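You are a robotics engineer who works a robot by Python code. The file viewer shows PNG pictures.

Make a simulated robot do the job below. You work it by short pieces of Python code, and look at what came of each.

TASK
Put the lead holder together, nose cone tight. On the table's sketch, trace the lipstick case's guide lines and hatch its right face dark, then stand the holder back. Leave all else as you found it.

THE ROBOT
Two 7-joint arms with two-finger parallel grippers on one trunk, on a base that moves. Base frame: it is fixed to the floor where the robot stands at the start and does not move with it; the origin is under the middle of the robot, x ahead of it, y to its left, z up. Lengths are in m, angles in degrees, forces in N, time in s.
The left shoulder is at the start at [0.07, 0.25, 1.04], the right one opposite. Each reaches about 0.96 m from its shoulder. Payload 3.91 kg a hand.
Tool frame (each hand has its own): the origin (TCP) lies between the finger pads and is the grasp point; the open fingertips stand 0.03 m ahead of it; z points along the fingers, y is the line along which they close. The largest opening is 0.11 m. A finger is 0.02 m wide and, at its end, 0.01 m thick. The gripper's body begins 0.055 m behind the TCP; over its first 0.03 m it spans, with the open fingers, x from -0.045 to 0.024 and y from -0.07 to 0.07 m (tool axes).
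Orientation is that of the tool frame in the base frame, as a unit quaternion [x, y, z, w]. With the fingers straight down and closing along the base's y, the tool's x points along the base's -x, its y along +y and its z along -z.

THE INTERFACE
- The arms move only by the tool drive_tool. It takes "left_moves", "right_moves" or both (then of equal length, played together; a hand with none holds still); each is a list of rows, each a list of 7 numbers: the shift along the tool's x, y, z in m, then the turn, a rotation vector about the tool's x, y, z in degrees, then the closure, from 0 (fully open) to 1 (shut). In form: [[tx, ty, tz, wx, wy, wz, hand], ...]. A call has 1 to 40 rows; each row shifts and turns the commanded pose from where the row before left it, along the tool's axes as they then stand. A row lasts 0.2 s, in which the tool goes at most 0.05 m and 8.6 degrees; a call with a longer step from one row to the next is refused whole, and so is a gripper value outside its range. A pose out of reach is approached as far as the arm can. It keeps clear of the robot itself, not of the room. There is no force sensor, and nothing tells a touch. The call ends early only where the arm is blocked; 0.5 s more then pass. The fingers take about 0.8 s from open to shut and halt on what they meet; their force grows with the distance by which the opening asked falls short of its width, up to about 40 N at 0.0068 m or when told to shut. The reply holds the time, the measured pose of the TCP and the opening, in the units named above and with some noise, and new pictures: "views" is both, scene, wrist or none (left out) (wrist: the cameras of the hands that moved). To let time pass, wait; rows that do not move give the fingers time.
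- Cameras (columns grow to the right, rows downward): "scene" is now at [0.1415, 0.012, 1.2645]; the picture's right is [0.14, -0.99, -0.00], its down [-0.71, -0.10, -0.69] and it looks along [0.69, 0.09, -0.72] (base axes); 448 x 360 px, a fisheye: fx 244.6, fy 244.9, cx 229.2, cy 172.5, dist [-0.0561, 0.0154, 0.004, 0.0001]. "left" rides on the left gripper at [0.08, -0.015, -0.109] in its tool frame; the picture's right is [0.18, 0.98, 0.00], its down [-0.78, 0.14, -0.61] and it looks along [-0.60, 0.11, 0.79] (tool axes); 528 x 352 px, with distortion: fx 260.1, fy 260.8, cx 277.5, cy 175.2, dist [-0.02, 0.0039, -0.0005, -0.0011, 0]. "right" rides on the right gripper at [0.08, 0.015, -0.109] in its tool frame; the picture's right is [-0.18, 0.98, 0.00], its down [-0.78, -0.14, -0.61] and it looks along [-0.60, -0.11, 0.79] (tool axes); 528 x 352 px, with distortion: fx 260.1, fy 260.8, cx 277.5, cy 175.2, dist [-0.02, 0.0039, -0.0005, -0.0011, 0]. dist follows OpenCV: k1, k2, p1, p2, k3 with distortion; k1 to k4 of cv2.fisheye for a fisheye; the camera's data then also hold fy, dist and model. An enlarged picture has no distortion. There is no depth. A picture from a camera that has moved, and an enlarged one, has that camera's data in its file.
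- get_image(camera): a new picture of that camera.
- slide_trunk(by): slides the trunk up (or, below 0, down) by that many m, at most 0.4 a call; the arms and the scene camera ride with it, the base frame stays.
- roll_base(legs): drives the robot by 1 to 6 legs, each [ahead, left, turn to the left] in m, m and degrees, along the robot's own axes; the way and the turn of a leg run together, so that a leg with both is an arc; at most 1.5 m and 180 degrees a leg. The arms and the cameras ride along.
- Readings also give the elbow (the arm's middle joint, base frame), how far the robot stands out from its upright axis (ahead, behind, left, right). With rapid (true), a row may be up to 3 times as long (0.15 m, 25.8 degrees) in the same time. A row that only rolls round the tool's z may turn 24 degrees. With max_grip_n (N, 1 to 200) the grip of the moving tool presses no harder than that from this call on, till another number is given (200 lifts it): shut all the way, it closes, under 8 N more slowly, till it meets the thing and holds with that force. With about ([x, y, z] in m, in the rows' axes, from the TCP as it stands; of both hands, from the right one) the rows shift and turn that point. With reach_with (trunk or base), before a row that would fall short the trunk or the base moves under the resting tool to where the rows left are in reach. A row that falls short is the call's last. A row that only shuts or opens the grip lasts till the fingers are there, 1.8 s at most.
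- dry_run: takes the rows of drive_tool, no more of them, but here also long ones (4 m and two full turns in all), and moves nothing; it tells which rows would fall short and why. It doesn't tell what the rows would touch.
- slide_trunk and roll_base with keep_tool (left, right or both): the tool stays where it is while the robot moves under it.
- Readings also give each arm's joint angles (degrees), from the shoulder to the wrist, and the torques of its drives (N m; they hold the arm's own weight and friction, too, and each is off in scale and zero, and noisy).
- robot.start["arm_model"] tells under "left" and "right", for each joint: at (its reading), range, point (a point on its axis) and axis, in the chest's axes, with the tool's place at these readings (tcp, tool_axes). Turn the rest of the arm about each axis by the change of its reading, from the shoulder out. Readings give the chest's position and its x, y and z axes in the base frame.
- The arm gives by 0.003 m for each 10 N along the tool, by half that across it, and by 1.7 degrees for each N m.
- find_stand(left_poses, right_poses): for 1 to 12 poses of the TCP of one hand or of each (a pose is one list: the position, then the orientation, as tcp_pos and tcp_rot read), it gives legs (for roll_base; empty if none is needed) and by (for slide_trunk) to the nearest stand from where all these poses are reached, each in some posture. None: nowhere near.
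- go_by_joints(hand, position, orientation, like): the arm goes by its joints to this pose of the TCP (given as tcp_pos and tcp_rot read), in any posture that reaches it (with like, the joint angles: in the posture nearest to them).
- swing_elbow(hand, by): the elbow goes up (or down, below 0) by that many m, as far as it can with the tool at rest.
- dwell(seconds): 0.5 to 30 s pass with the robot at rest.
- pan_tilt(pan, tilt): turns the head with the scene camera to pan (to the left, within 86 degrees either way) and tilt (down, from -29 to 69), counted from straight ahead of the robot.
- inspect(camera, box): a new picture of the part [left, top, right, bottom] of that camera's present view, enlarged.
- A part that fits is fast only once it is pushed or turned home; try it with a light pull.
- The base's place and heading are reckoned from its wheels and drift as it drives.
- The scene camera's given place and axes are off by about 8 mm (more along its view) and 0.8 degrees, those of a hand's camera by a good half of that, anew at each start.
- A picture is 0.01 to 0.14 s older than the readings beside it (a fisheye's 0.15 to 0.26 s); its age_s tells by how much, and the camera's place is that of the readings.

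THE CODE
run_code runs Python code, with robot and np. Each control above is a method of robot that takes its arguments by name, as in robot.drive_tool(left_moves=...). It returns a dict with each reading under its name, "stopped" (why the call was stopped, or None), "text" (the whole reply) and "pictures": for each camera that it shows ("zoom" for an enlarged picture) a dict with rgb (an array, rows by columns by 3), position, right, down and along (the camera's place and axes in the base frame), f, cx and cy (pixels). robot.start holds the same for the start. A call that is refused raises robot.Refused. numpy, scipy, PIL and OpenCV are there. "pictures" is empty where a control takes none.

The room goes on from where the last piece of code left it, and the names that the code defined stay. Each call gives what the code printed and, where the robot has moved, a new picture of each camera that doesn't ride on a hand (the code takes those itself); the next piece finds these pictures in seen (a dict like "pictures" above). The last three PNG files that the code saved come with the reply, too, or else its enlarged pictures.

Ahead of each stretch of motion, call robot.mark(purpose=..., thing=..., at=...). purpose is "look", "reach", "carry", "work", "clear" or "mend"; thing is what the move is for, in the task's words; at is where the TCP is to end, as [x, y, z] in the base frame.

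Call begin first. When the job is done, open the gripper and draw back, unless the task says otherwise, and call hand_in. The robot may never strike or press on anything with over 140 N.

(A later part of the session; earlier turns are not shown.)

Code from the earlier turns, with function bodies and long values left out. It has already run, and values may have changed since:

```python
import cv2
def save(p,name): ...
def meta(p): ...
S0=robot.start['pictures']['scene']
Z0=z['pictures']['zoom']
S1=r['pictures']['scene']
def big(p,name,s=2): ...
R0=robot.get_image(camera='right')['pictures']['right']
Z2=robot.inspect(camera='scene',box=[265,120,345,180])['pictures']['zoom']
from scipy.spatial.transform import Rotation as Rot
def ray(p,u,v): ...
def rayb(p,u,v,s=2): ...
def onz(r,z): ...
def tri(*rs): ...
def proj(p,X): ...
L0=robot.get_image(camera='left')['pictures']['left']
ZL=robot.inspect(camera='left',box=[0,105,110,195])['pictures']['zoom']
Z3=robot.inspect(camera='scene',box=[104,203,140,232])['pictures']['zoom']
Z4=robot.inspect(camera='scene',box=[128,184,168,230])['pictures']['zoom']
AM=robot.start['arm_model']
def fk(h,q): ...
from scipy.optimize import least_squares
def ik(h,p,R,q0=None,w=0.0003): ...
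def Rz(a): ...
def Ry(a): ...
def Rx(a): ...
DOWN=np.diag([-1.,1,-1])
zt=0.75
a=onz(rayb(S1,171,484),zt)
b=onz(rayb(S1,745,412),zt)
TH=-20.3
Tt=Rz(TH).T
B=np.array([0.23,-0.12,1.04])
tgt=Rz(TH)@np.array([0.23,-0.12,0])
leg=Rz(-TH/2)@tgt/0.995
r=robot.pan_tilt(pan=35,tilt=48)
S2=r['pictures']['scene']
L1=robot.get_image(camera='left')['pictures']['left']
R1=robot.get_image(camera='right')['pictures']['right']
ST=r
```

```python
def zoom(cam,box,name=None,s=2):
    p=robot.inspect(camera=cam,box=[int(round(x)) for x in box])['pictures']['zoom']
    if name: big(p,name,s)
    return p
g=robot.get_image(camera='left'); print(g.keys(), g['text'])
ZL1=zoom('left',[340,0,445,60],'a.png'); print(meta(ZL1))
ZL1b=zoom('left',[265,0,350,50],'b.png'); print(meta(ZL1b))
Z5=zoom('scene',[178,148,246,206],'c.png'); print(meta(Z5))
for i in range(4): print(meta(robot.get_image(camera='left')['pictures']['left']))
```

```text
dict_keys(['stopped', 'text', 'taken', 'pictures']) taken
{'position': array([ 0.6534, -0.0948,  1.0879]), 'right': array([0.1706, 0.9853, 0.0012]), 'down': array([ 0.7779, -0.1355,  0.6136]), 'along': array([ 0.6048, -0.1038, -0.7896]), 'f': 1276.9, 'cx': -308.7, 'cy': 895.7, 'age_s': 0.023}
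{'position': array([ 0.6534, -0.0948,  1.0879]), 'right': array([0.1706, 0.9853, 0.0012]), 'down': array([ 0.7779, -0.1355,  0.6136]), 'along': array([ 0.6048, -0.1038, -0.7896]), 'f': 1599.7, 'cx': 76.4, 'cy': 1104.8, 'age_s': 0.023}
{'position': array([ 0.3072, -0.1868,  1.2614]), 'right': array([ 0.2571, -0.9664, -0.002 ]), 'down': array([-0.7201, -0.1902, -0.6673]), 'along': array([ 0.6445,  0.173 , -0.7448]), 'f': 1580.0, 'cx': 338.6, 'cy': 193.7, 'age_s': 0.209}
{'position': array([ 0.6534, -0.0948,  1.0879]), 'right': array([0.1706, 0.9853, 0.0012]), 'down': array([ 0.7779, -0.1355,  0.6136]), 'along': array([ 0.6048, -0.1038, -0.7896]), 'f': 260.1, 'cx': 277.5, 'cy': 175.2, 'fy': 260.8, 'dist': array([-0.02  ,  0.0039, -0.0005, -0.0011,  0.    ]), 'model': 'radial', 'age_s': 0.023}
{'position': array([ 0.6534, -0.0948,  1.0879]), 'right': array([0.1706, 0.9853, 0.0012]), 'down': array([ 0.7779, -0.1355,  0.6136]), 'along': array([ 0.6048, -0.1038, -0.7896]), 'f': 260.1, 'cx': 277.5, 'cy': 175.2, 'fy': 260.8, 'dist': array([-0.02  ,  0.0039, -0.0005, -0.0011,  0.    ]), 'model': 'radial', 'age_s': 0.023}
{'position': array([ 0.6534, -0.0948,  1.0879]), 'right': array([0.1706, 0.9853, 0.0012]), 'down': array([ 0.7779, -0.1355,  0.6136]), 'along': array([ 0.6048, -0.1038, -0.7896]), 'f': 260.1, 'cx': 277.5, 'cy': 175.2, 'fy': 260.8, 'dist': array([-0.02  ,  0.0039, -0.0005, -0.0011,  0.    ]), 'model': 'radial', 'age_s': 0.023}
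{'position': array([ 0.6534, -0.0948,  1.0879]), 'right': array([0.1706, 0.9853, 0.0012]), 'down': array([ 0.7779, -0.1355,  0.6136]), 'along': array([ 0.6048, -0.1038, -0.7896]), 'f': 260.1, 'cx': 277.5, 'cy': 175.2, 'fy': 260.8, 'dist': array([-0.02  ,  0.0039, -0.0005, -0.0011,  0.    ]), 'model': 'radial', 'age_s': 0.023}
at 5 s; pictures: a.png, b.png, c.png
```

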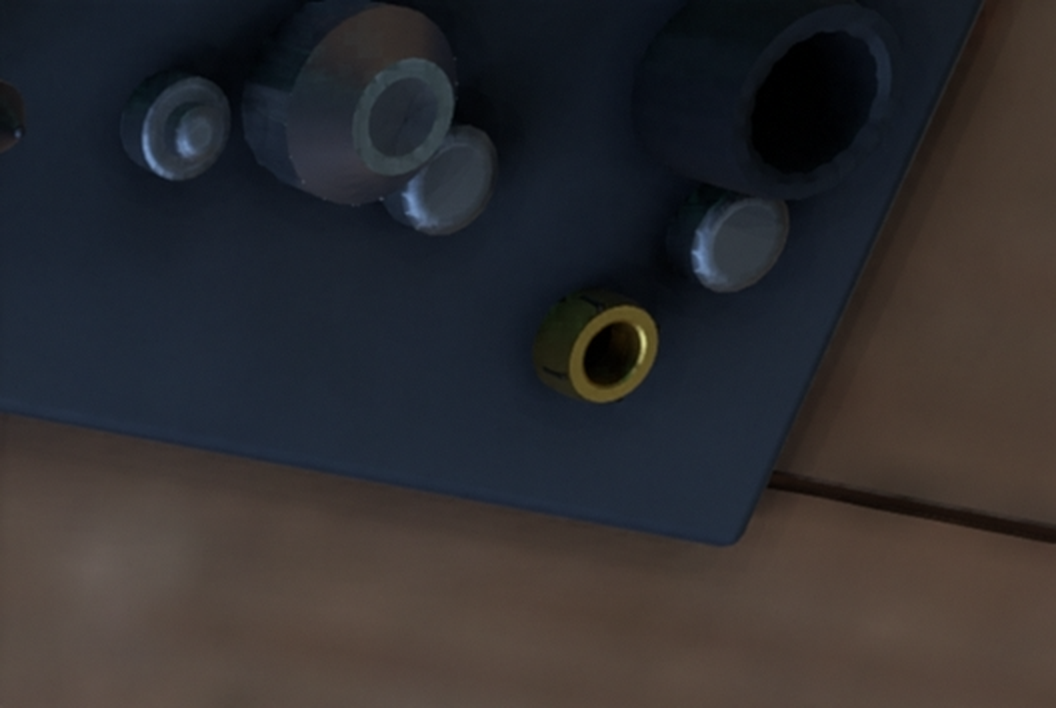

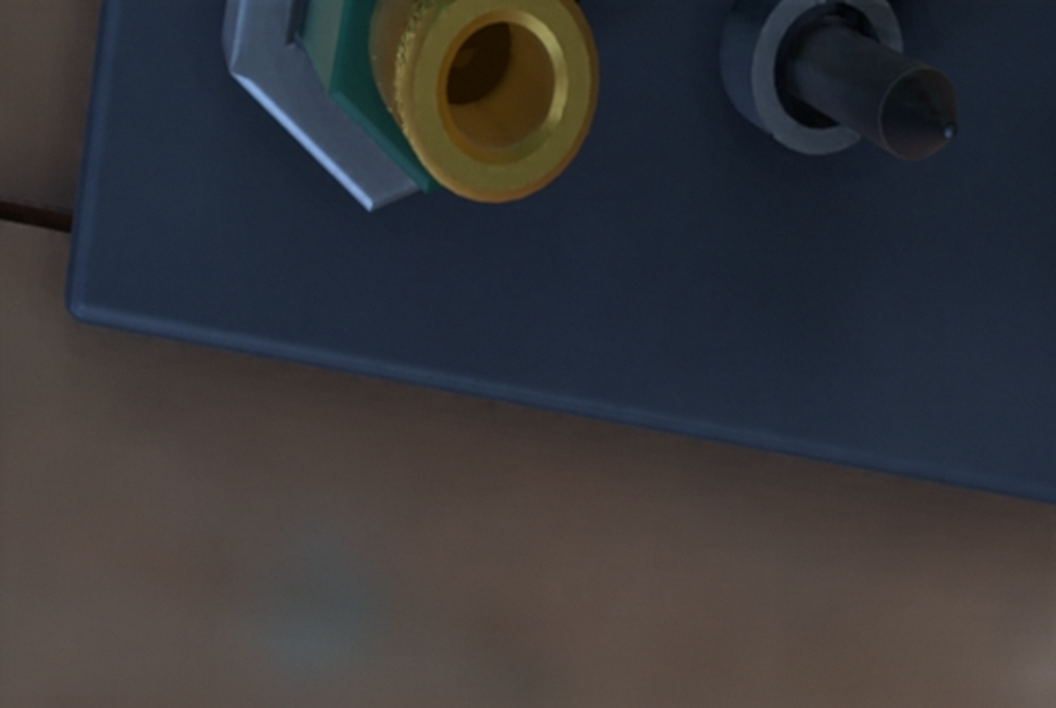

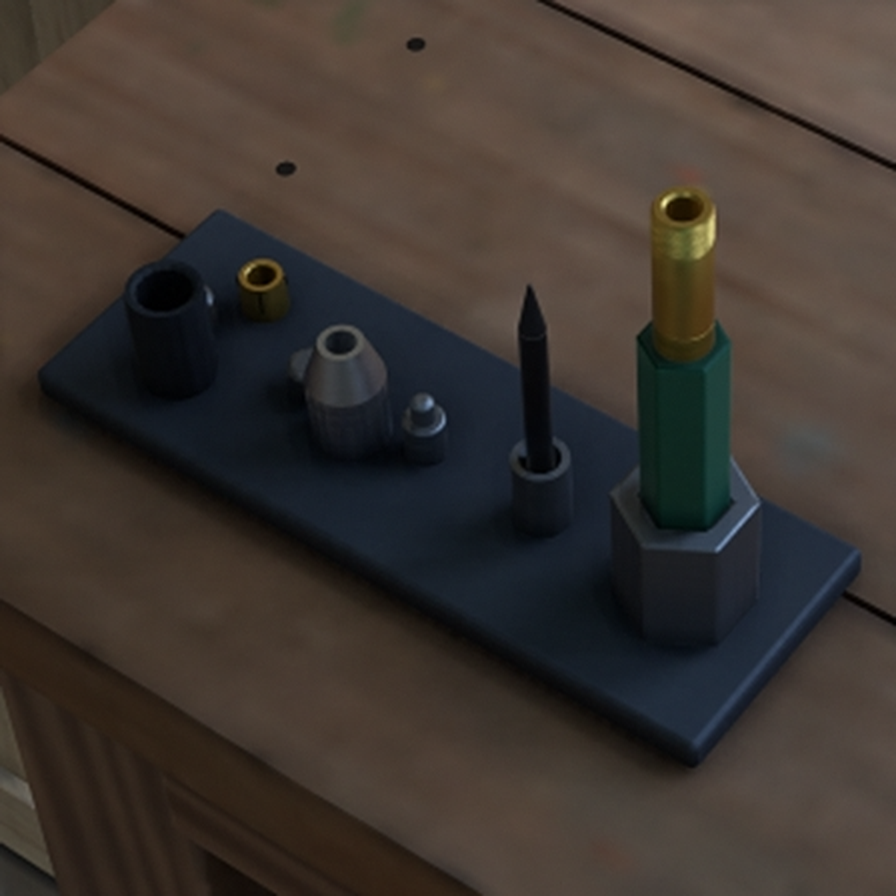

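```python
F1a=zoom('left',[130,100,200,215],'a.png'); F1b=zoom('left',[345,135,440,245],'b.png'); print(meta(F1a),meta(F1b))
Z6=zoom('scene',[385,160,448,240],'c.png')
for n,a,b in [('tube',(ZL1b,503,84),(Z5,683,206)),('leadtip',(ZL1b,949,130),(Z5,530,287)),('cone',(ZL1,404,116),(Z5,338,341)),('collet',(ZL1,613,354),(Z5,261,273)),('sleeve',(ZL1,816,101),(Z5,165,287)),('stud',(ZL1,197,131),(Z5,422,400)),('BR',(ZL1b,78,310),(Z5,857,555)),('BL',(ZL1,733,535),(Z5,219,212))]:
    x,e=tri(rayb(*a),rayb(*b)); print(n,x,Tt@x,e)
print(Tt@onz(rayb(ZL1,740,243),0.765),Tt@onz(rayb(ZL1,450,180),0.765),Tt@onz(rayb(ZL1,613,354),0.766))
print({k:v for k,v in ST.items() if k not in('pictures','text')})
```

```text
{'position': array([ 0.6534, -0.0948,  1.0879]), 'right': array([0.1706, 0.9853, 0.0012]), 'down': array([ 0.7779, -0.1355,  0.6136]), 'along': array([ 0.6048, -0.1038, -0.7896]), 'f': 798.7, 'cx': 610.6, 'cy': 231.4, 'age_s': 0.023} {'position': array([ 0.6534, -0.0948,  1.0879]), 'right': array([0.1706, 0.9853, 0.0012]), 'down': array([ 0.7779, -0.1355,  0.6136]), 'along': array([ 0.6048, -0.1038, -0.7896]), 'f': 831.8, 'cx': -107.1, 'cy': 129.0, 'age_s': 0.023}
tube [ 0.6725 -0.0842  0.8846] [0.66   0.1544 0.8846] [0.0054, 0.0054]
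leadtip [ 0.6827 -0.0533  0.8471] [0.6588 0.1869 0.8471] [0.0049, 0.0049]
cone [ 0.6911 -0.0116  0.8128] [0.6522 0.2289 0.8128] [0.0041, 0.0041]
collet [0.7165 0.0146 0.7996] [0.667  0.2622 0.7996] [0.004, 0.004]
sleeve [0.6958 0.025  0.8137] [0.6439 0.2648 0.8137] [0.0035, 0.0035]
stud [ 0.6909 -0.0273  0.8001] [0.6575 0.2141 0.8001] [0.0047, 0.0047]
BR [ 0.6927 -0.1134  0.7746] [0.689  0.1339 0.7746] [0.0062, 0.0062]
BL [0.7376 0.032  0.7925] [0.6806 0.2859 0.7925] [0.0038, 0.0038]
[0.6556 0.2903 0.765 ] [0.6559 0.2567 0.765 ] [0.668  0.2812 0.766 ]
{'stopped': None, 'time_s': 5.4, 'left_tcp_pos': [0.7352, -0.1099, 0.9777], 'left_tcp_rot': [0.174, 0.985, 0.001, -0.001], 'left_gripper_width': 0.11, 'left_joint angles': [81.0, 52.2, -57.5, 115.4, 96.0, -115.2, 62.9], 'left_joint torques': [13.02, 1.9, 8.35, -1.57, -0.13, -0.05, -0.06], 'left_elbow': [0.6689, 0.2217, 1.0098], 'right_tcp_pos': [0.505, -0.5652, 0.9963], 'right_tcp_rot': [0.174, 0.985, 0.0, 0.0], 'right_gripper_width': 0.1098, 'right_joint angles': [84.7, 51.8, -57.3, 124.3, -75.9, 115.2, -105.3], 'right_joint torques': [18.69, 0.49, 6.68, -1.33, 0.01, -0.16, -0.07], 'right_elbow': [0.2964, -0.8241, 1.029], 'trunk travel left (down, up)': [-0.475, 0.465], 'robot x, y, heading': [0.1716, -0.1916, -19.9], 'stands out': [0.554, 0.29, 0.639, 0.634], 'chest position': [0.1765, -0.1919, 1.0396], 'chest axes': [[0.9397, -0.3419, -0.0035], [0.3419, 0.9397, -0.0001], [0.0033, -0.0011, 1.0]], 'head pan, tilt': [34.9, 48.0]}
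at 5 s; pictures: a.png, b.png, c.png
```

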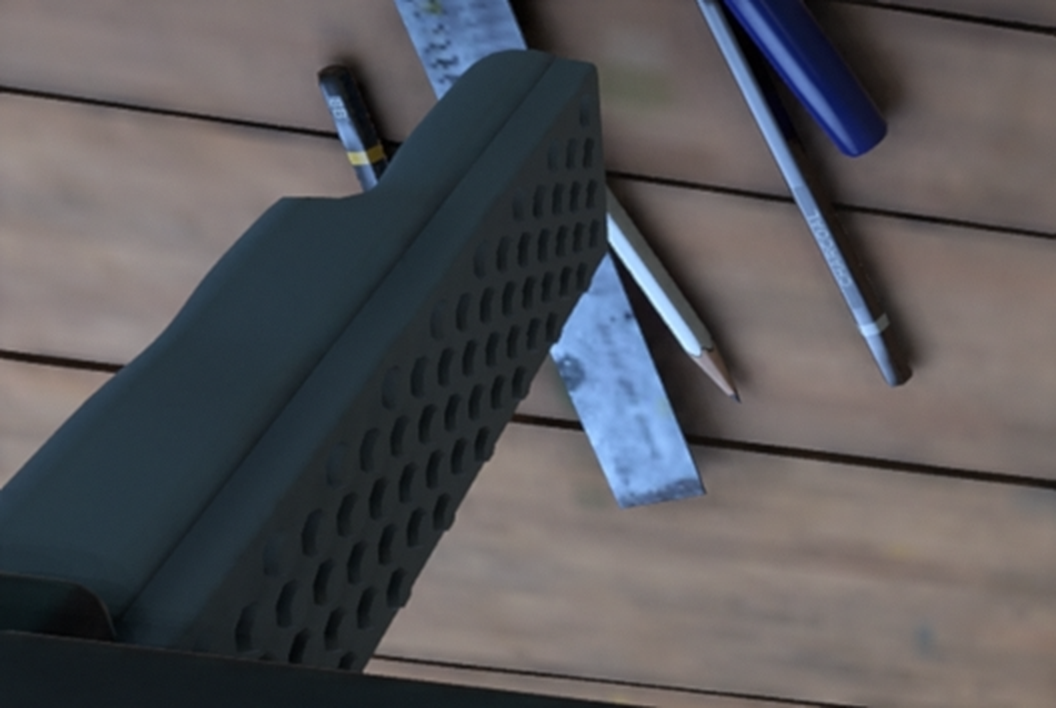

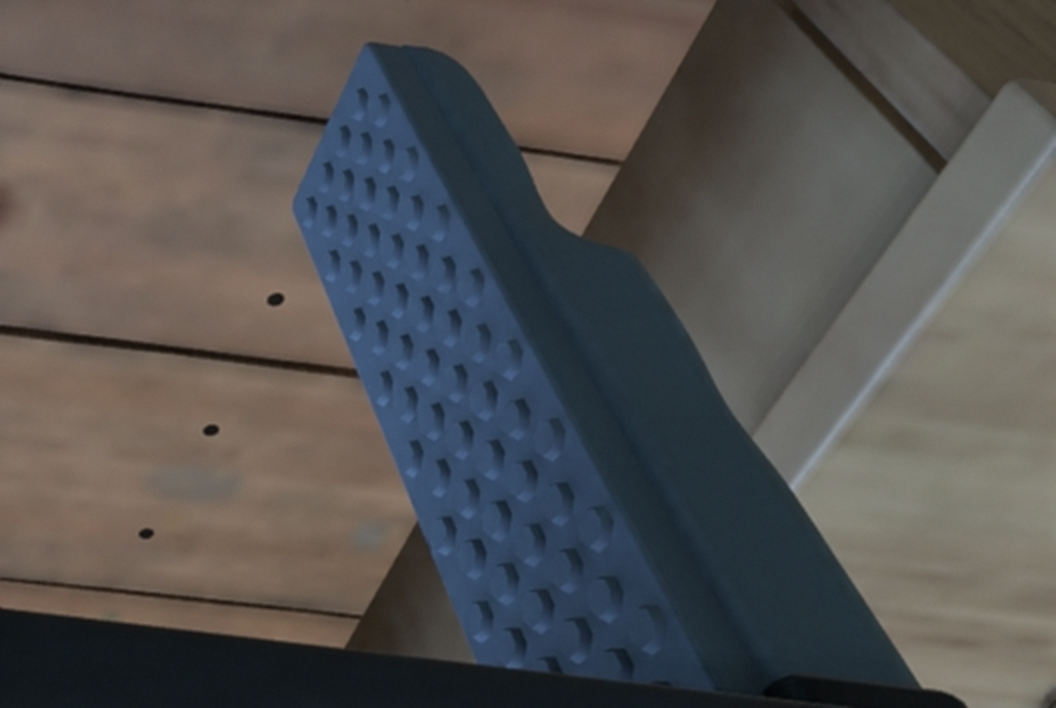

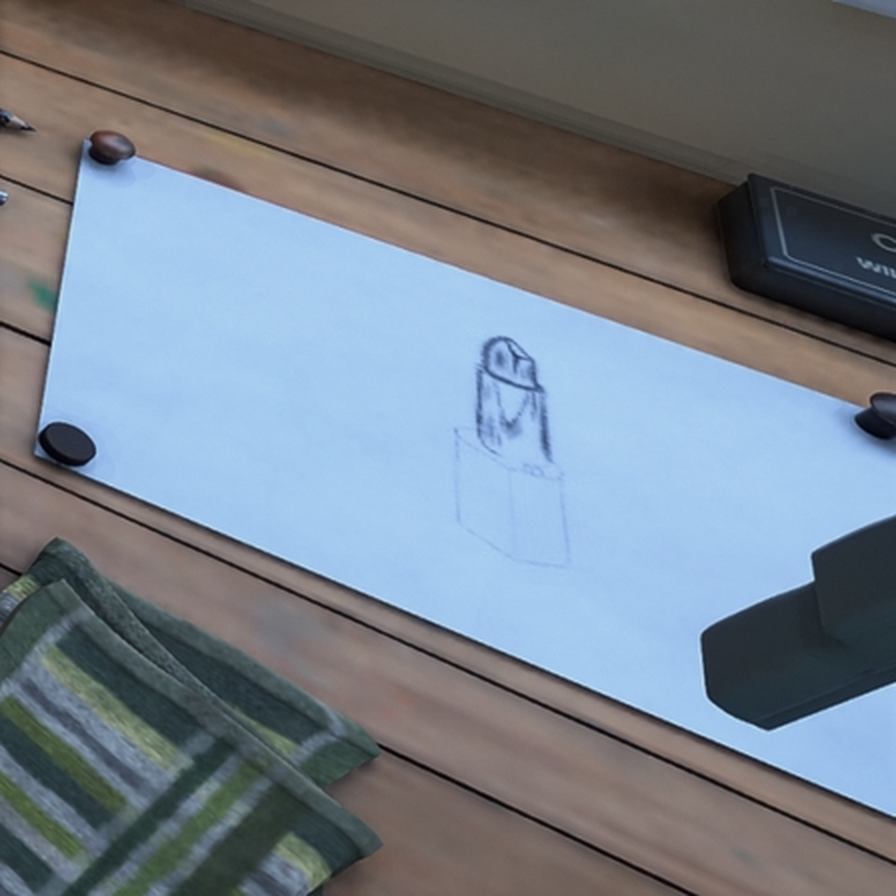

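```python
MNT={'left':(np.array([0.08,-0.015,-0.109]),None),'right':(np.array([0.08,0.015,-0.109]),None)}
def camR(p): return np.stack([p['right'],p['down'],p['along']],1).astype(float)
def orth(R):
    u,s,vt=np.linalg.svd(R); return u@vt
def pose(r,h): return np.array(r[h+'_tcp_pos']),Rot.from_quat(r[h+'_tcp_rot']).as_matrix()
for h,ps in (('left',[(robot.start,L0),(ST,L1)]),('right',[(robot.start,R0),(ST,R1)])):
    for r,p in ps:
        P,R=pose(r,h); print(h,R.T@(p['position']-P)); print((R.T@camR(p)).T)
P,R=pose(ST,'left')
for (p,u,v) in [(F1a,596,66),(F1a,607,250),(F1b,367,43),(F1b,293,209)]:
    o,d=rayb(p,u,v); o=R.T@(o-P); d=R.T@d
    print(onz((o,d),0.03))
```

```text
left [ 0.082  -0.0139 -0.1082]
[[ 0.1778  0.9841  0.0015]
 [-0.7771  0.1413 -0.6134]
 [-0.6038  0.1079  0.7898]]
left [ 0.0823 -0.0137 -0.11  ]
[[ 0.1773  0.9841  0.0008]
 [-0.7758  0.1402 -0.6152]
 [-0.6056  0.1084  0.7884]]
right [ 0.0806  0.0165 -0.1093]
[[-0.1773  0.9842  0.0014]
 [-0.7758 -0.1389 -0.6155]
 [-0.6056 -0.1103  0.7881]]
right [ 0.0792  0.0154 -0.1093]
[[-0.1776  0.9841  0.0015]
 [-0.7773 -0.1393 -0.6135]
 [-0.6035 -0.1102  0.7897]]
[ 0.0105 -0.0601  0.03  ]
[-0.0095 -0.0602  0.03  ]
[0.0108 0.0563 0.03  ]
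[-0.0094  0.0564  0.03  ]
at 5 s; pictures: none, as the robot has not moved
```

```python
from scipy.spatial.transform import Slerp
TW=Rz(TH)
def W(n,l,z): return TW@np.array([n,l,z])
def YAW(a): return Rz(TH+a-180)@DOWN   # tool x at angle a in the table frame
CMD={'left':[np.array([0.7355,-0.1102,0.9775]),Rz(-20.03)@DOWN,0.0],'right':[np.array([0.5053,-0.5652,0.9968]),Rz(-20.03)@DOWN,0.0]}
def cl(w): return float(np.clip(1-w/0.11,0,1))
def rows_for(h,poses):
    P,R,g=CMD[h]; rows=[]
    for p,r,gg in poses:
        rows.append([*map(float,R.T@(p-P)),*map(float,np.degrees(Rot.from_matrix(R.T@r).as_rotvec())),float(gg)]); P,R=p,r
    return rows
def path(h,wps,v=0.035,w=7.0,n=None,ease=True,start=None):
    """wps: list of (pos,R or None,closure or None); smooth, eased sampling"""
    P,R,g=start or CMD[h]; Ps=[P];Rs=[R];gs=[g]
    for p,r,gg in wps:
        Ps.append(np.array(p,float) if p is not None else Ps[-1]);Rs.append(r if r is not None else Rs[-1]);gs.append(gs[-1] if gg is None else gg)
    c=[max(np.linalg.norm(Ps[i+1]-Ps[i])/v,np.degrees(Rot.from_matrix(Rs[i].T@Rs[i+1]).magnitude())/w,1e-3) for i in range(len(wps))]
    s=np.r_[0,np.cumsum(c)]; N=n or max(2,int(np.ceil(s[-1]*(1.25 if ease else 1))))
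    t=(np.arange(N)+.5)/N; sp=np.minimum(1,np.minimum(t,1-t)/0.2+0.15) if ease else np.ones(N)
    u=np.minimum(np.cumsum(sp)/sp.sum()*s[-1],s[-1]); sl=Slerp(s,Rot.from_matrix(np.array(Rs))); Ps=np.array(Ps)
    return [(np.array([np.interp(x,s,Ps[:,k]) for k in range(3)]),sl(x).as_matrix(),float(np.interp(x,s,gs))) for x in u]
LOG=[]; LAST=ST
def play(L=None,Rr=None,quiet=False,**kw):
    global LAST
    a={}
    if L: a['left_moves']=rows_for('left',L)
    if Rr: a['right_moves']=rows_for('right',Rr)
    r=robot.drive_tool(views='none',**a,**kw); LAST=r
    for h,ps in (('left',L),('right',Rr)):
        if ps:
            CMD[h]=list(ps[-1]); P,R=pose(r,h)
            LOG.append((h,CMD[h][0].copy(),CMD[h][1].copy(),r))
            if not quiet: print(h,'t',r['time_s'],'T',Tt@P,'err mm',(Tt@(P-CMD[h][0])*1000).round(1),'deg',np.degrees(Tt@Rot.from_matrix(R@CMD[h][1].T).as_rotvec()).round(2),'w',r[h+'_gripper_width'],'q',r[h+'_joint angles'],'tq',r[h+'_joint torques'])
    if r['stopped']: print('STOPPED',r['stopped'],r['text'])
    return r
def mark(p,t,at): robot.mark(purpose=p,thing=t,at=[round(float(x),4) for x in at])
VIEWS={}
def view(name,h='left'):
    p=robot.get_image(camera=h)['pictures'][h]
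    VIEWS[name]=dict(p=p,h=h,r=LAST,cmd=[CMD[h][0].copy(),CMD[h][1].copy()]); return p
VIEWS['v1']=dict(p=L1,h='left',r=ST,cmd=[CMD['left'][0].copy(),CMD['left'][1].copy()])
ps=path('left',[(W(0.655,0.276,0.90),YAW(120),cl(0.04))])
d=robot.dry_run(left_moves=rows_for('left',ps)); print(d['text'],d.keys())
mark('reach','grip sleeve',W(0.655,0.276,0.81))
play(ps)
p=view('v2'); big(p,'a.png'); print(meta(p))
P,R=pose(LAST,'left'); print(R.T@(p['position']-P))
```

```text
every row is in reach dict_keys(['stopped', 'text', 'every row is in reach', 'pictures'])
left t 8.7 T [0.653  0.2755 0.9016] err mm [-2.  -0.5  1.6] deg [ 0.11 -0.04  0.28] w 0.0401 q [79.5, 80.3, -69.8, 126.4, 94.3, -98.9, -13.9] tq [7.96, 2.78, 8.47, -1.4, -0.1, -0.16, -0.04]
{'position': array([0.6792, 0.109 , 1.0102]), 'right': array([0.9383, 0.346 , 0.0003]), 'down': array([ 0.2724, -0.7394,  0.6157]), 'along': array([ 0.2133, -0.5776, -0.7879]), 'f': 260.1, 'cx': 277.5, 'cy': 175.2, 'fy': 260.8, 'dist': array([-0.02  ,  0.0039, -0.0005, -0.0011,  0.    ]), 'model': 'radial', 'age_s': 0.034}
[ 0.0811 -0.0148 -0.1085]
at 9 s; pictures: scene, a.png
```

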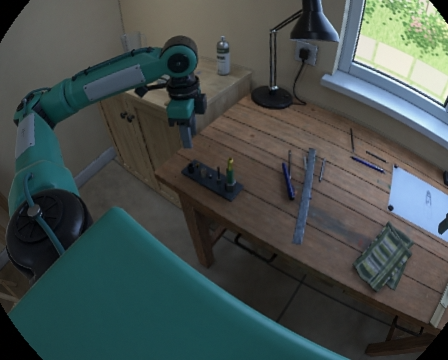

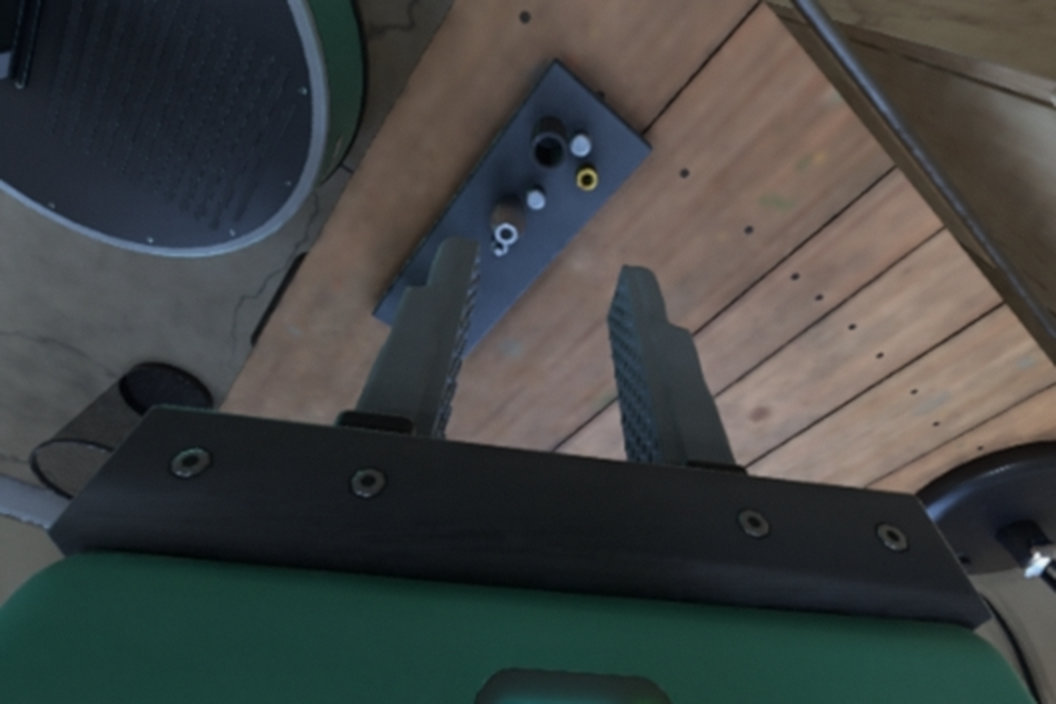

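```python
A2=zoom('left',[235,22,335,132],'a.png'); F2=zoom('left',[205,110,345,200],'b.png'); Z7=zoom('scene',[165,115,246,206],'c.png')
print(meta(A2),meta(F2))
```

```text
{'position': array([0.6792, 0.109 , 1.0102]), 'right': array([0.9383, 0.346 , 0.0003]), 'down': array([ 0.2724, -0.7394,  0.6157]), 'along': array([ 0.2133, -0.5776, -0.7879]), 'f': 831.8, 'cx': 239.3, 'cy': 492.0, 'age_s': 0.034} {'position': array([0.6792, 0.109 , 1.0102]), 'right': array([0.9383, 0.346 , 0.0003]), 'down': array([ 0.2724, -0.7394,  0.6157]), 'along': array([ 0.2133, -0.5776, -0.7879]), 'f': 978.2, 'cx': 273.0, 'cy': 252.9, 'age_s': 0.034}
at 9 s; pictures: a.png, b.png, c.png
```

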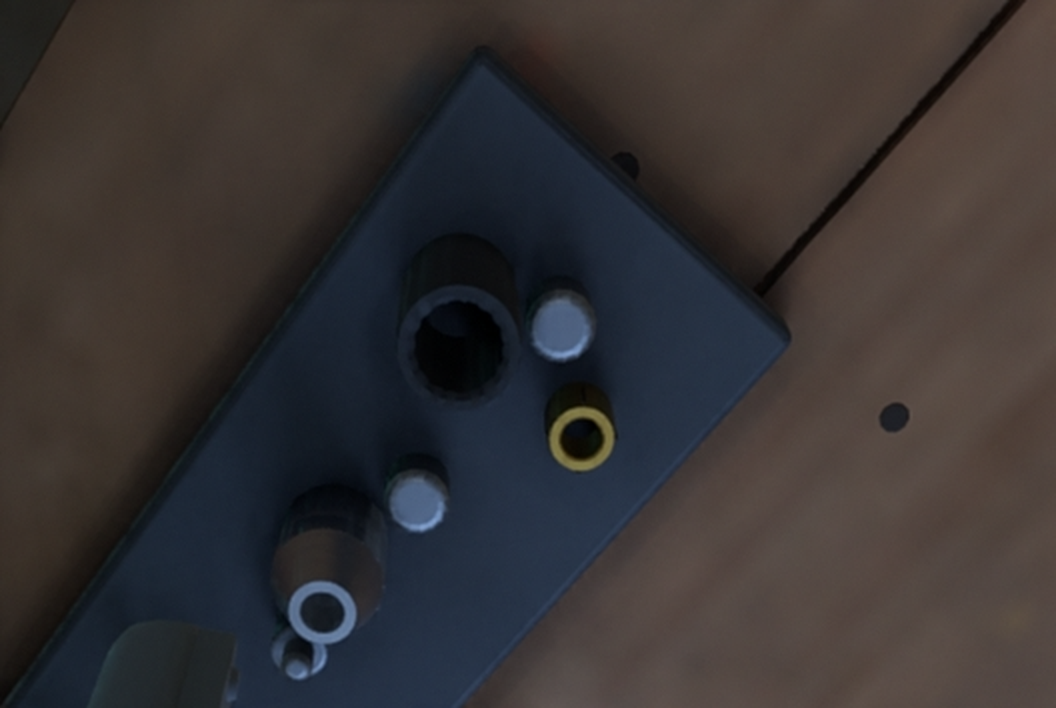

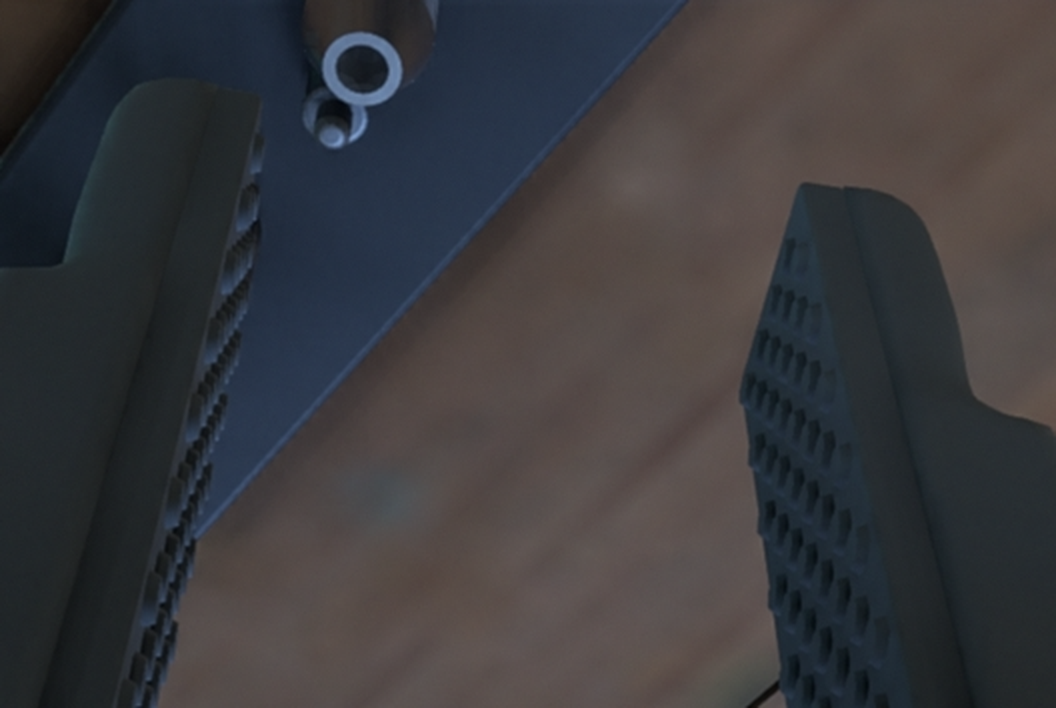

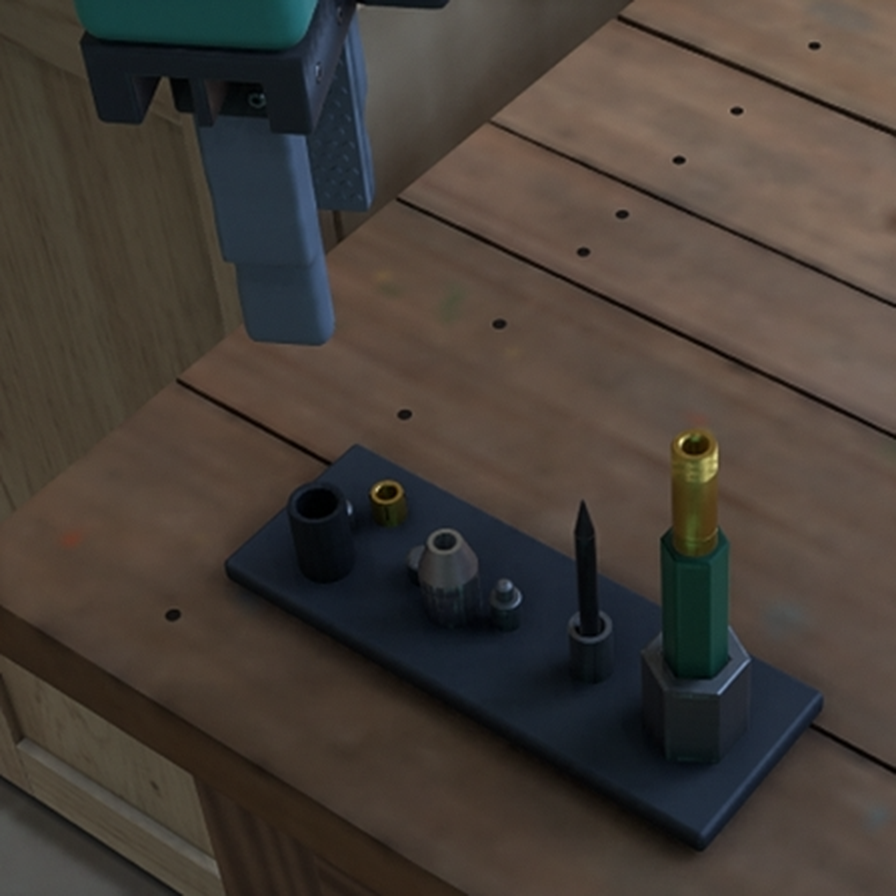

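```python
SM=[]
for i in range(5):
    r=robot.dwell(seconds=0.5); p=robot.get_image(camera='left')['pictures']['left']; P,R=pose(r,'left'); SM.append((r,p))
    print(r['time_s'],P,r['left_tcp_rot'],p['position'],p['along'],p['right'],R.T@(p['position']-P),r['left_joint torques'],r['chest position'])
g0=cv2.cvtColor(VIEWS['v2']['p']['rgb'],cv2.COLOR_RGB2GRAY).astype(np.float32)[:110,250:480]
for r,p in SM: print(cv2.phaseCorrelate(g0,cv2.cvtColor(p['rgb'],cv2.COLOR_RGB2GRAY).astype(np.float32)[:110,250:480]))
```

```text
9.2 [0.7081 0.0318 0.9016] [0.643, 0.766, 0.001, 0.0] [0.6792 0.109  1.0102] [ 0.2133 -0.5778 -0.7879] [0.9384 0.3458 0.0004] [ 0.0812 -0.0149 -0.1085] [7.61, 2.89, 8.33, -1.69, -0.15, -0.1, -0.07] [0.1766, -0.1906, 1.0419]
9.7 [0.7081 0.0318 0.9016] [0.643, 0.766, 0.001, 0.0] [0.6793 0.1089 1.0102] [ 0.2133 -0.5778 -0.7879] [0.9384 0.3458 0.0004] [ 0.0811 -0.0148 -0.1085] [7.72, 3.2, 8.41, -1.41, -0.13, -0.07, -0.03] [0.1766, -0.1906, 1.0419]
10.2 [0.7081 0.0318 0.9016] [0.643, 0.766, 0.001, 0.0] [0.6793 0.1089 1.0102] [ 0.2132 -0.5778 -0.7878] [0.9384 0.3458 0.0004] [ 0.0811 -0.0148 -0.1085] [7.87, 3.24, 8.52, -1.52, -0.12, -0.11, -0.06] [0.1766, -0.1906, 1.0419]
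10.8 [0.7081 0.0318 0.9016] [0.643, 0.766, 0.001, 0.0] [0.6793 0.109  1.0102] [ 0.2133 -0.5778 -0.7879] [0.9384 0.3458 0.0004] [ 0.0812 -0.0148 -0.1085] [7.8, 3.33, 8.45, -1.51, -0.1, -0.12, -0.04] [0.1766, -0.1906, 1.0419]
11.3 [0.7081 0.0318 0.9016] [0.643, 0.766, 0.001, 0.0] [0.6793 0.109  1.0102] [ 0.2133 -0.5778 -0.7879] [0.9384 0.3458 0.0004] [ 0.0812 -0.0148 -0.1085] [7.85, 3.11, 8.56, -1.52, -0.13, -0.09, -0.06] [0.1766, -0.1906, 1.0419]
((0.013891453862100889, -0.1619079953760334), 1.011065443224377)
((0.013903727940018484, -0.19720103100723207), 1.0105791446897718)
((0.009549450443017804, -0.16887266537959533), 1.0081503796577453)
((0.005625884987594532, -0.15890641470569022), 1.0081304442882537)
((0.014297028744621798, -0.13240515407834152), 1.0087398223082225)
at 11 s; pictures: scene
```

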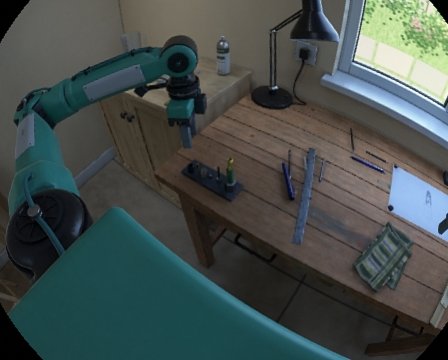

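```python
def nrm(p,u,v,s=2):
    o,d=rayb(p,u,v,s); c=camR(p).T@d; c=np.linalg.solve(camR(p),d); return c[:2]/c[2]
def dot(p,u,v,s=2,rad=4):
    g=cv2.cvtColor(p['rgb'],cv2.COLOR_RGB2GRAY).astype(float); x,y=(u+.5)/s-.5,(v+.5)/s-.5
    for it in range(3):
        x0,y0=int(round(x)),int(round(y)); ys,xs=np.mgrid[max(0,y0-rad):y0+rad+1,max(0,x0-rad):x0+rad+1]; w=g[ys,xs]; bg=np.median(w); w=np.maximum(0,bg-w-0.2*(bg-w.min())); x=(w*xs).sum()/w.sum(); y=(w*ys).sum()/w.sum()
    return (x+.5)*s-.5,(y+.5)*s-.5
MR={'left':orth(np.array([[0.1775,0.9841,0.0],[-0.7765,0.1401,-0.6143],[-0.6045,0.1090,0.7891]]).T),'right':orth(np.array([[-0.1775,0.9841,0.0],[-0.7765,-0.1401,-0.6143],[-0.6045,-0.1090,0.7891]]).T)}
MP={'left':np.array([0.08,-0.015,-0.109]),'right':np.array([0.08,0.015,-0.109])}
OBS=[]  # view,pt,xy,sigma(normalised)
def ob(vn,p,pt,u,v,sig=1.5,s=2): OBS.append((vn,pt,nrm(p,u,v,s),sig/(s*p['f'])))
FOBS=[] # hand, sx, sy, width, xy, sigma
def fob(h,p,sx,sy,w,u,v,sig=2): FOBS.append((h,sx,sy,w,nrm(p,u,v),sig/(2*p['f'])))
VIEWS['s1']=dict(p=Z5,h='scene'); VIEWS['s2']=dict(p=Z7,h='scene')
p2=VIEWS['v2']['p']
for n,uv in dict(N1=(807,135),N2=(776,211),N3=(749,267),N5=(707,363),N6=(688,404),N7=(667,437)).items(): ob('v1',L1,n,*dot(L1,*uv,rad=3),sig=0.5)
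for n,uv in dict(N0=(525,17),N1=(684,173),N2=(749,230),N3=(795,276),N4=(819,297),N5=(852,327),N6=(880,355),N7=(914,392)).items(): ob('v2',p2,n,*dot(p2,*uv),sig=0.5)
for n,uv in dict(N0=(173,615),N1=(404,414),N2=(499,324),N3=(583,252),N4=(622,214),N5=(679,160),N6=(737,111),N7=(814,45)).items(): ob('s2',Z7,n,*dot(Z7,*uv,rad=6),sig=0.7)
for n,uv in dict(N1=(286,169),N2=(415,44)).items(): ob('s1',Z5,n,*dot(Z5,*uv,rad=7),sig=0.7)
for n,uv in dict(cone=(404,116),collet=(613,354),sleeve=(816,101),post3=(741,243),post2=(451,181)).items(): ob('v1',ZL1,n,*uv,sig=2.5)
for n,uv in dict(tube=(503,84),leadtip=(949,130)).items(): ob('v1',ZL1b,n,*uv,sig=3)
for n,uv in dict(cone=(322,611),collet=(580,438),sleeve=(458,348),post3=(562,327),post2=(417,501)).items(): ob('v2',A2,n,*uv)
for n,uv in dict(tube=(683,206),leadtip=(530,287),cone=(338,341),collet=(261,273),sleeve=(165,287)).items(): ob('s1',Z5,n,*uv)
for n,uv in dict(tube=(694,443),leadtip=(582,501),cone=(444,541),collet=(386,491),sleeve=(318,502)).items(): ob('s2',Z7,n,*uv)
fob('left',F1a,1,-1,0.11,597,64);fob('left',F1a,-1,-1,0.11,607,250,4);fob('left',F1b,1,1,0.11,366,42);fob('left',F1b,-1,1,0.11,292,209,3)
fob('left',F2,1,-1,0.0401,262,94);fob('left',F2,1,1,0.0401,801,182);fob('left',F2,-1,1,0.0401,739,398,4)
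def Rv(v): return Rot.from_rotvec(v).as_matrix()
def prior_pose(V):
    h=V['h'];p=V['p']; Rc=orth(camR(p))
    if h=='scene': return np.array(p['position']),Rc
    R=Rc@MR[h].T; P=np.array(p['position'])-R@MP[h]
    P2,R2=pose(V['r'],h)
    return (P+P2)/2,orth(R*0.7+R2*0.3)
SOL={'pts':{}}
def BA(verbose=True,show=None):
    vs=[v for v in VIEWS if any(o[0]==v for o in OBS)]; pts=sorted({o[1] for o in OBS}); pri={v:prior_pose(VIEWS[v]) for v in vs}
    X0=[]
    for n in pts:
        if n in SOL['pts']: X0.append(SOL['pts'][n]); continue
        rs=[]
        for o in OBS:
            if o[1]==n:
                p=VIEWS[o[0]]['p']; d=camR(p)@np.r_[o[2],1]; rs.append((np.array(p['position']),d/np.linalg.norm(d)))
        X0.append(onz(rs[0],0.77) if len(rs)<2 or n[0] in 'NP' else tri(*rs)[0])
    nv=len(vs); H=['left','right','scene']
    def unpack(x):
        m={h:x[6*i:6*i+6] for i,h in enumerate(H)}; ex=x[18:24]; dv=x[24:24+6*nv].reshape(-1,6); X=x[24+6*nv:].reshape(-1,3)
        cams={};tcps={};mn={}
        for h in H[:2]: mn[h]=(MP[h]+m[h][:3],Rv(m[h][3:])@MR[h])
        for i,v in enumerate(vs):
            h=VIEWS[v]['h'];P,R=pri[v];P=P+dv[i,:3];R=Rv(dv[i,3:])@R
            if h=='scene': cams[v]=(P+R@m[h][:3],R@Rv(m[h][3:]))
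            else: cams[v]=(P+R@mn[h][0],R@mn[h][1]); tcps[v]=(P,R)
        return m,ex,dv,dict(zip(pts,X)),cams,tcps,mn
    def res(x):
        m,ex,dv,X,cams,tcps,mn=unpack(x); r=[]
        for v,n,xy,sg in OBS:
            c=cams[v][1].T@(X[n]-cams[v][0]); r+=list((c[:2]/c[2]-xy)/sg)
        for h,sx,sy,w,xy,sg in FOBS:
            c=mn[h][1].T@(np.array([sx*(0.01+ex[1]),sy*(w/2+ex[2]),0.03+ex[3]])-mn[h][0]); r+=list((c[:2]/c[2]-xy)/sg)
        for h in H:
            k=2 if h=='scene' else 1; r+=list(m[h][:3]/(0.004*k))+list(m[h][3:]/(0.008*k))
        r+=[(ex[0]-0.755)/0.05,ex[1]/0.001,ex[2]/0.001,ex[3]/0.0003,(ex[4]-0.0003)/0.0005,ex[5]/0.001]
        r+=list((dv[:,:3]/0.0007).ravel())+list((dv[:,3:]/0.0014).ravel())
        for n in pts:
            if n[0]=='N': r.append((X[n][2]-ex[0])/0.0001)
            if n[0]=='P': r.append((X[n][2]-ex[0]-ex[4])/0.0001)
        return np.array(r)
    x0=np.r_[np.zeros(18),0.755,np.zeros(5),np.zeros(6*nv),np.ravel(X0)]
    s=least_squares(res,x0,x_scale=1e-3,loss='soft_l1',f_scale=2.0); m,ex,dv,X,cams,tcps,mn=unpack(s.x)
    SOL.update(m=m,ex=ex,pts=X,cams=cams,tcps=tcps,mn=mn)
    sd=np.sqrt(np.diag(np.linalg.pinv(s.jac.T@s.jac)))
    if verbose:
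        print('cost',round(s.cost,1),'n',len(s.fun)-len(s.x))
        for i,h in enumerate(H): print(h,(m[h][:3]*1000).round(2),np.degrees(m[h][3:]).round(2),'sd',(sd[6*i:6*i+3]*1000).round(2),np.degrees(sd[6*i+3:6*i+6]).round(2))
        print('ex',ex,sd[18:24])
        for i,v in enumerate(vs):
            if v in tcps: print(v,'dv',(Tt@dv[i,:3]*1000).round(1),np.degrees(Tt@dv[i,3:]).round(2),'vs cmd',(Tt@(tcps[v][0]-VIEWS[v]['cmd'][0])*1000).round(1),np.degrees(Tt@Rot.from_matrix(tcps[v][1]@VIEWS[v]['cmd'][1].T).as_rotvec()).round(2))
        for n in pts:
            if n[0] not in 'NP' and (show is None or n in show): print(n,Tt@X[n])
        rr=s.fun[:2*len(OBS)].reshape(-1,2)
        print('big',[(o[0],o[1],e.round(1).tolist()) for o,e in zip(OBS,rr) if np.abs(e).max()>2.5]); print('f',s.fun[2*len(OBS):2*len(OBS)+2*len(FOBS)].round(1))
BA()
```

```text
cost 571.1 n 69
left [-1.64 -0.03  5.63] [-1.21 -0.22 -0.44] sd [0.92 0.79 0.83] [0.25 0.34 0.16]
right [0. 0. 0.] [-0. -0. -0.] sd [4. 4. 4.] [0.46 0.46 0.46]
scene [-12.61   5.51  -9.8 ] [-0.23  0.22 -1.17] sd [3.55 4.99 5.44] [0.38 0.38 0.35]
ex [ 0.7491 -0.0001  0.0007 -0.      0.0003  0.    ] [0.0062 0.0002 0.0002 0.0003 0.0005 0.001 ]
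v1 dv [  2.6   0.5 -10. ] [-0.04  0.04  0.11] vs cmd [ 1.2  1.3 -9.2] [0.03 0.12 0.09]
v2 dv [-2.  -0.4  6.3] [ 0.03 -0.17 -0.19] vs cmd [-4.2 -0.5  7.8] [ 0.01 -0.24  0.12]
collet [0.6722 0.281  0.768 ]
cone [0.6554 0.2425 0.7865]
leadtip [0.6624 0.1982 0.8241]
post2 [0.6607 0.2575 0.7664]
post3 [0.6602 0.2906 0.7651]
sleeve [0.6472 0.2829 0.783 ]
tube [0.6631 0.1634 0.8664]
big [('v1', 'N1', [-3.7, 12.4]), ('v1', 'N2', [-6.7, 19.0]), ('v1', 'N3', [-10.0, 23.3]), ('v1', 'N5', [18.3, -35.5]), ('v1', 'N6', [25.4, -49.0]), ('v1', 'N7', [24.1, -30.5]), ('s2', 'N3', [-2.7, 1.1]), ('v1', 'cone', [-0.4, -3.3])]
f [-1.3  0.2 -0.4  1.4 -0.1 -0.8 -1.4 -0.3  1.3  0.8  1.  -0.1  0.3 -2.1]
at 11 s; pictures: none, as the robot has not moved
```

```python
OBS[:]=[o for o in OBS if not(o[0]=='v1' and o[1] in('N5','N6','N7'))]
for n,uv in dict(N6=(707,363),N7=(688,404)).items(): ob('v1',L1,n,*dot(L1,*uv,rad=3),sig=0.5)
SOL['pts']={}
BA()
```

```text
cost 10.4 n 67
left [-0.9   3.25  5.02] [-0.11 -0.37 -0.02] sd [0.61 0.57 0.68] [0.18 0.2  0.13]
right [-0. -0. -0.] [-0.  0. -0.] sd [4. 4. 4.] [0.46 0.46 0.46]
scene [-5.01 -3.2   5.41] [-1.06 -0.68 -1.07] sd [2.25 3.63 3.35] [0.31 0.23 0.25]
ex [ 0.748  -0.0001  0.0008 -0.      0.0003 -0.    ] [0.0019 0.0001 0.0002 0.0003 0.0005 0.001 ]
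v1 dv [-0.  -0.2 -0.1] [-0.01 -0.02  0.05] vs cmd [-1.5  0.6  0.6] [0.06 0.06 0.03]
v2 dv [0.  0.2 0.2] [ 0.01 -0.   -0.05] vs cmd [-2.2  0.1  1.6] [-0.   -0.07  0.26]
collet [0.6712 0.2816 0.7664]
cone [0.6546 0.2435 0.7851]
leadtip [0.6607 0.1978 0.8254]
post2 [0.6596 0.2581 0.7643]
post3 [0.6591 0.2911 0.7644]
sleeve [0.6462 0.2837 0.7823]
tube [0.661  0.1629 0.8682]
big []
f [ 0.  -0.3  0.6  0.8  0.4  0.  -0.8  0.5 -0.2  0.3 -0.   0.1  0.2 -2. ]
at 11 s; pictures: none, as the robot has not moved
```

```python
BIAS={'left':SOL['tcps']['v2'][0]-VIEWS['v2']['cmd'][0],'right':np.zeros(3)}
sl=SOL['pts']['sleeve'].copy()
mark('reach','grip sleeve',sl+[0,0,0.018])
play(path('left',[(sl+[0,0,0.03+0.012]-BIAS['left'],None,cl(0.032))],v=0.025))
p3=view('v3'); big(p3,'a.png')
A3=zoom('left',[220,60,340,160],'b.png'); Z8=zoom('scene',[165,135,246,206],'c.png')
```

```text
left t 12.5 T [0.6466 0.2825 0.8228] err mm [-1.8 -1.2  0.1] deg [0.04 0.11 0.28] w 0.0319 q [70.9, 82.3, -74.4, 127.2, 86.0, -88.8, -15.5] tq [7.13, 4.8, 8.4, -0.31, -0.22, -0.04, -0.09]
at 12 s; pictures: scene, a.png, b.png, c.png
```

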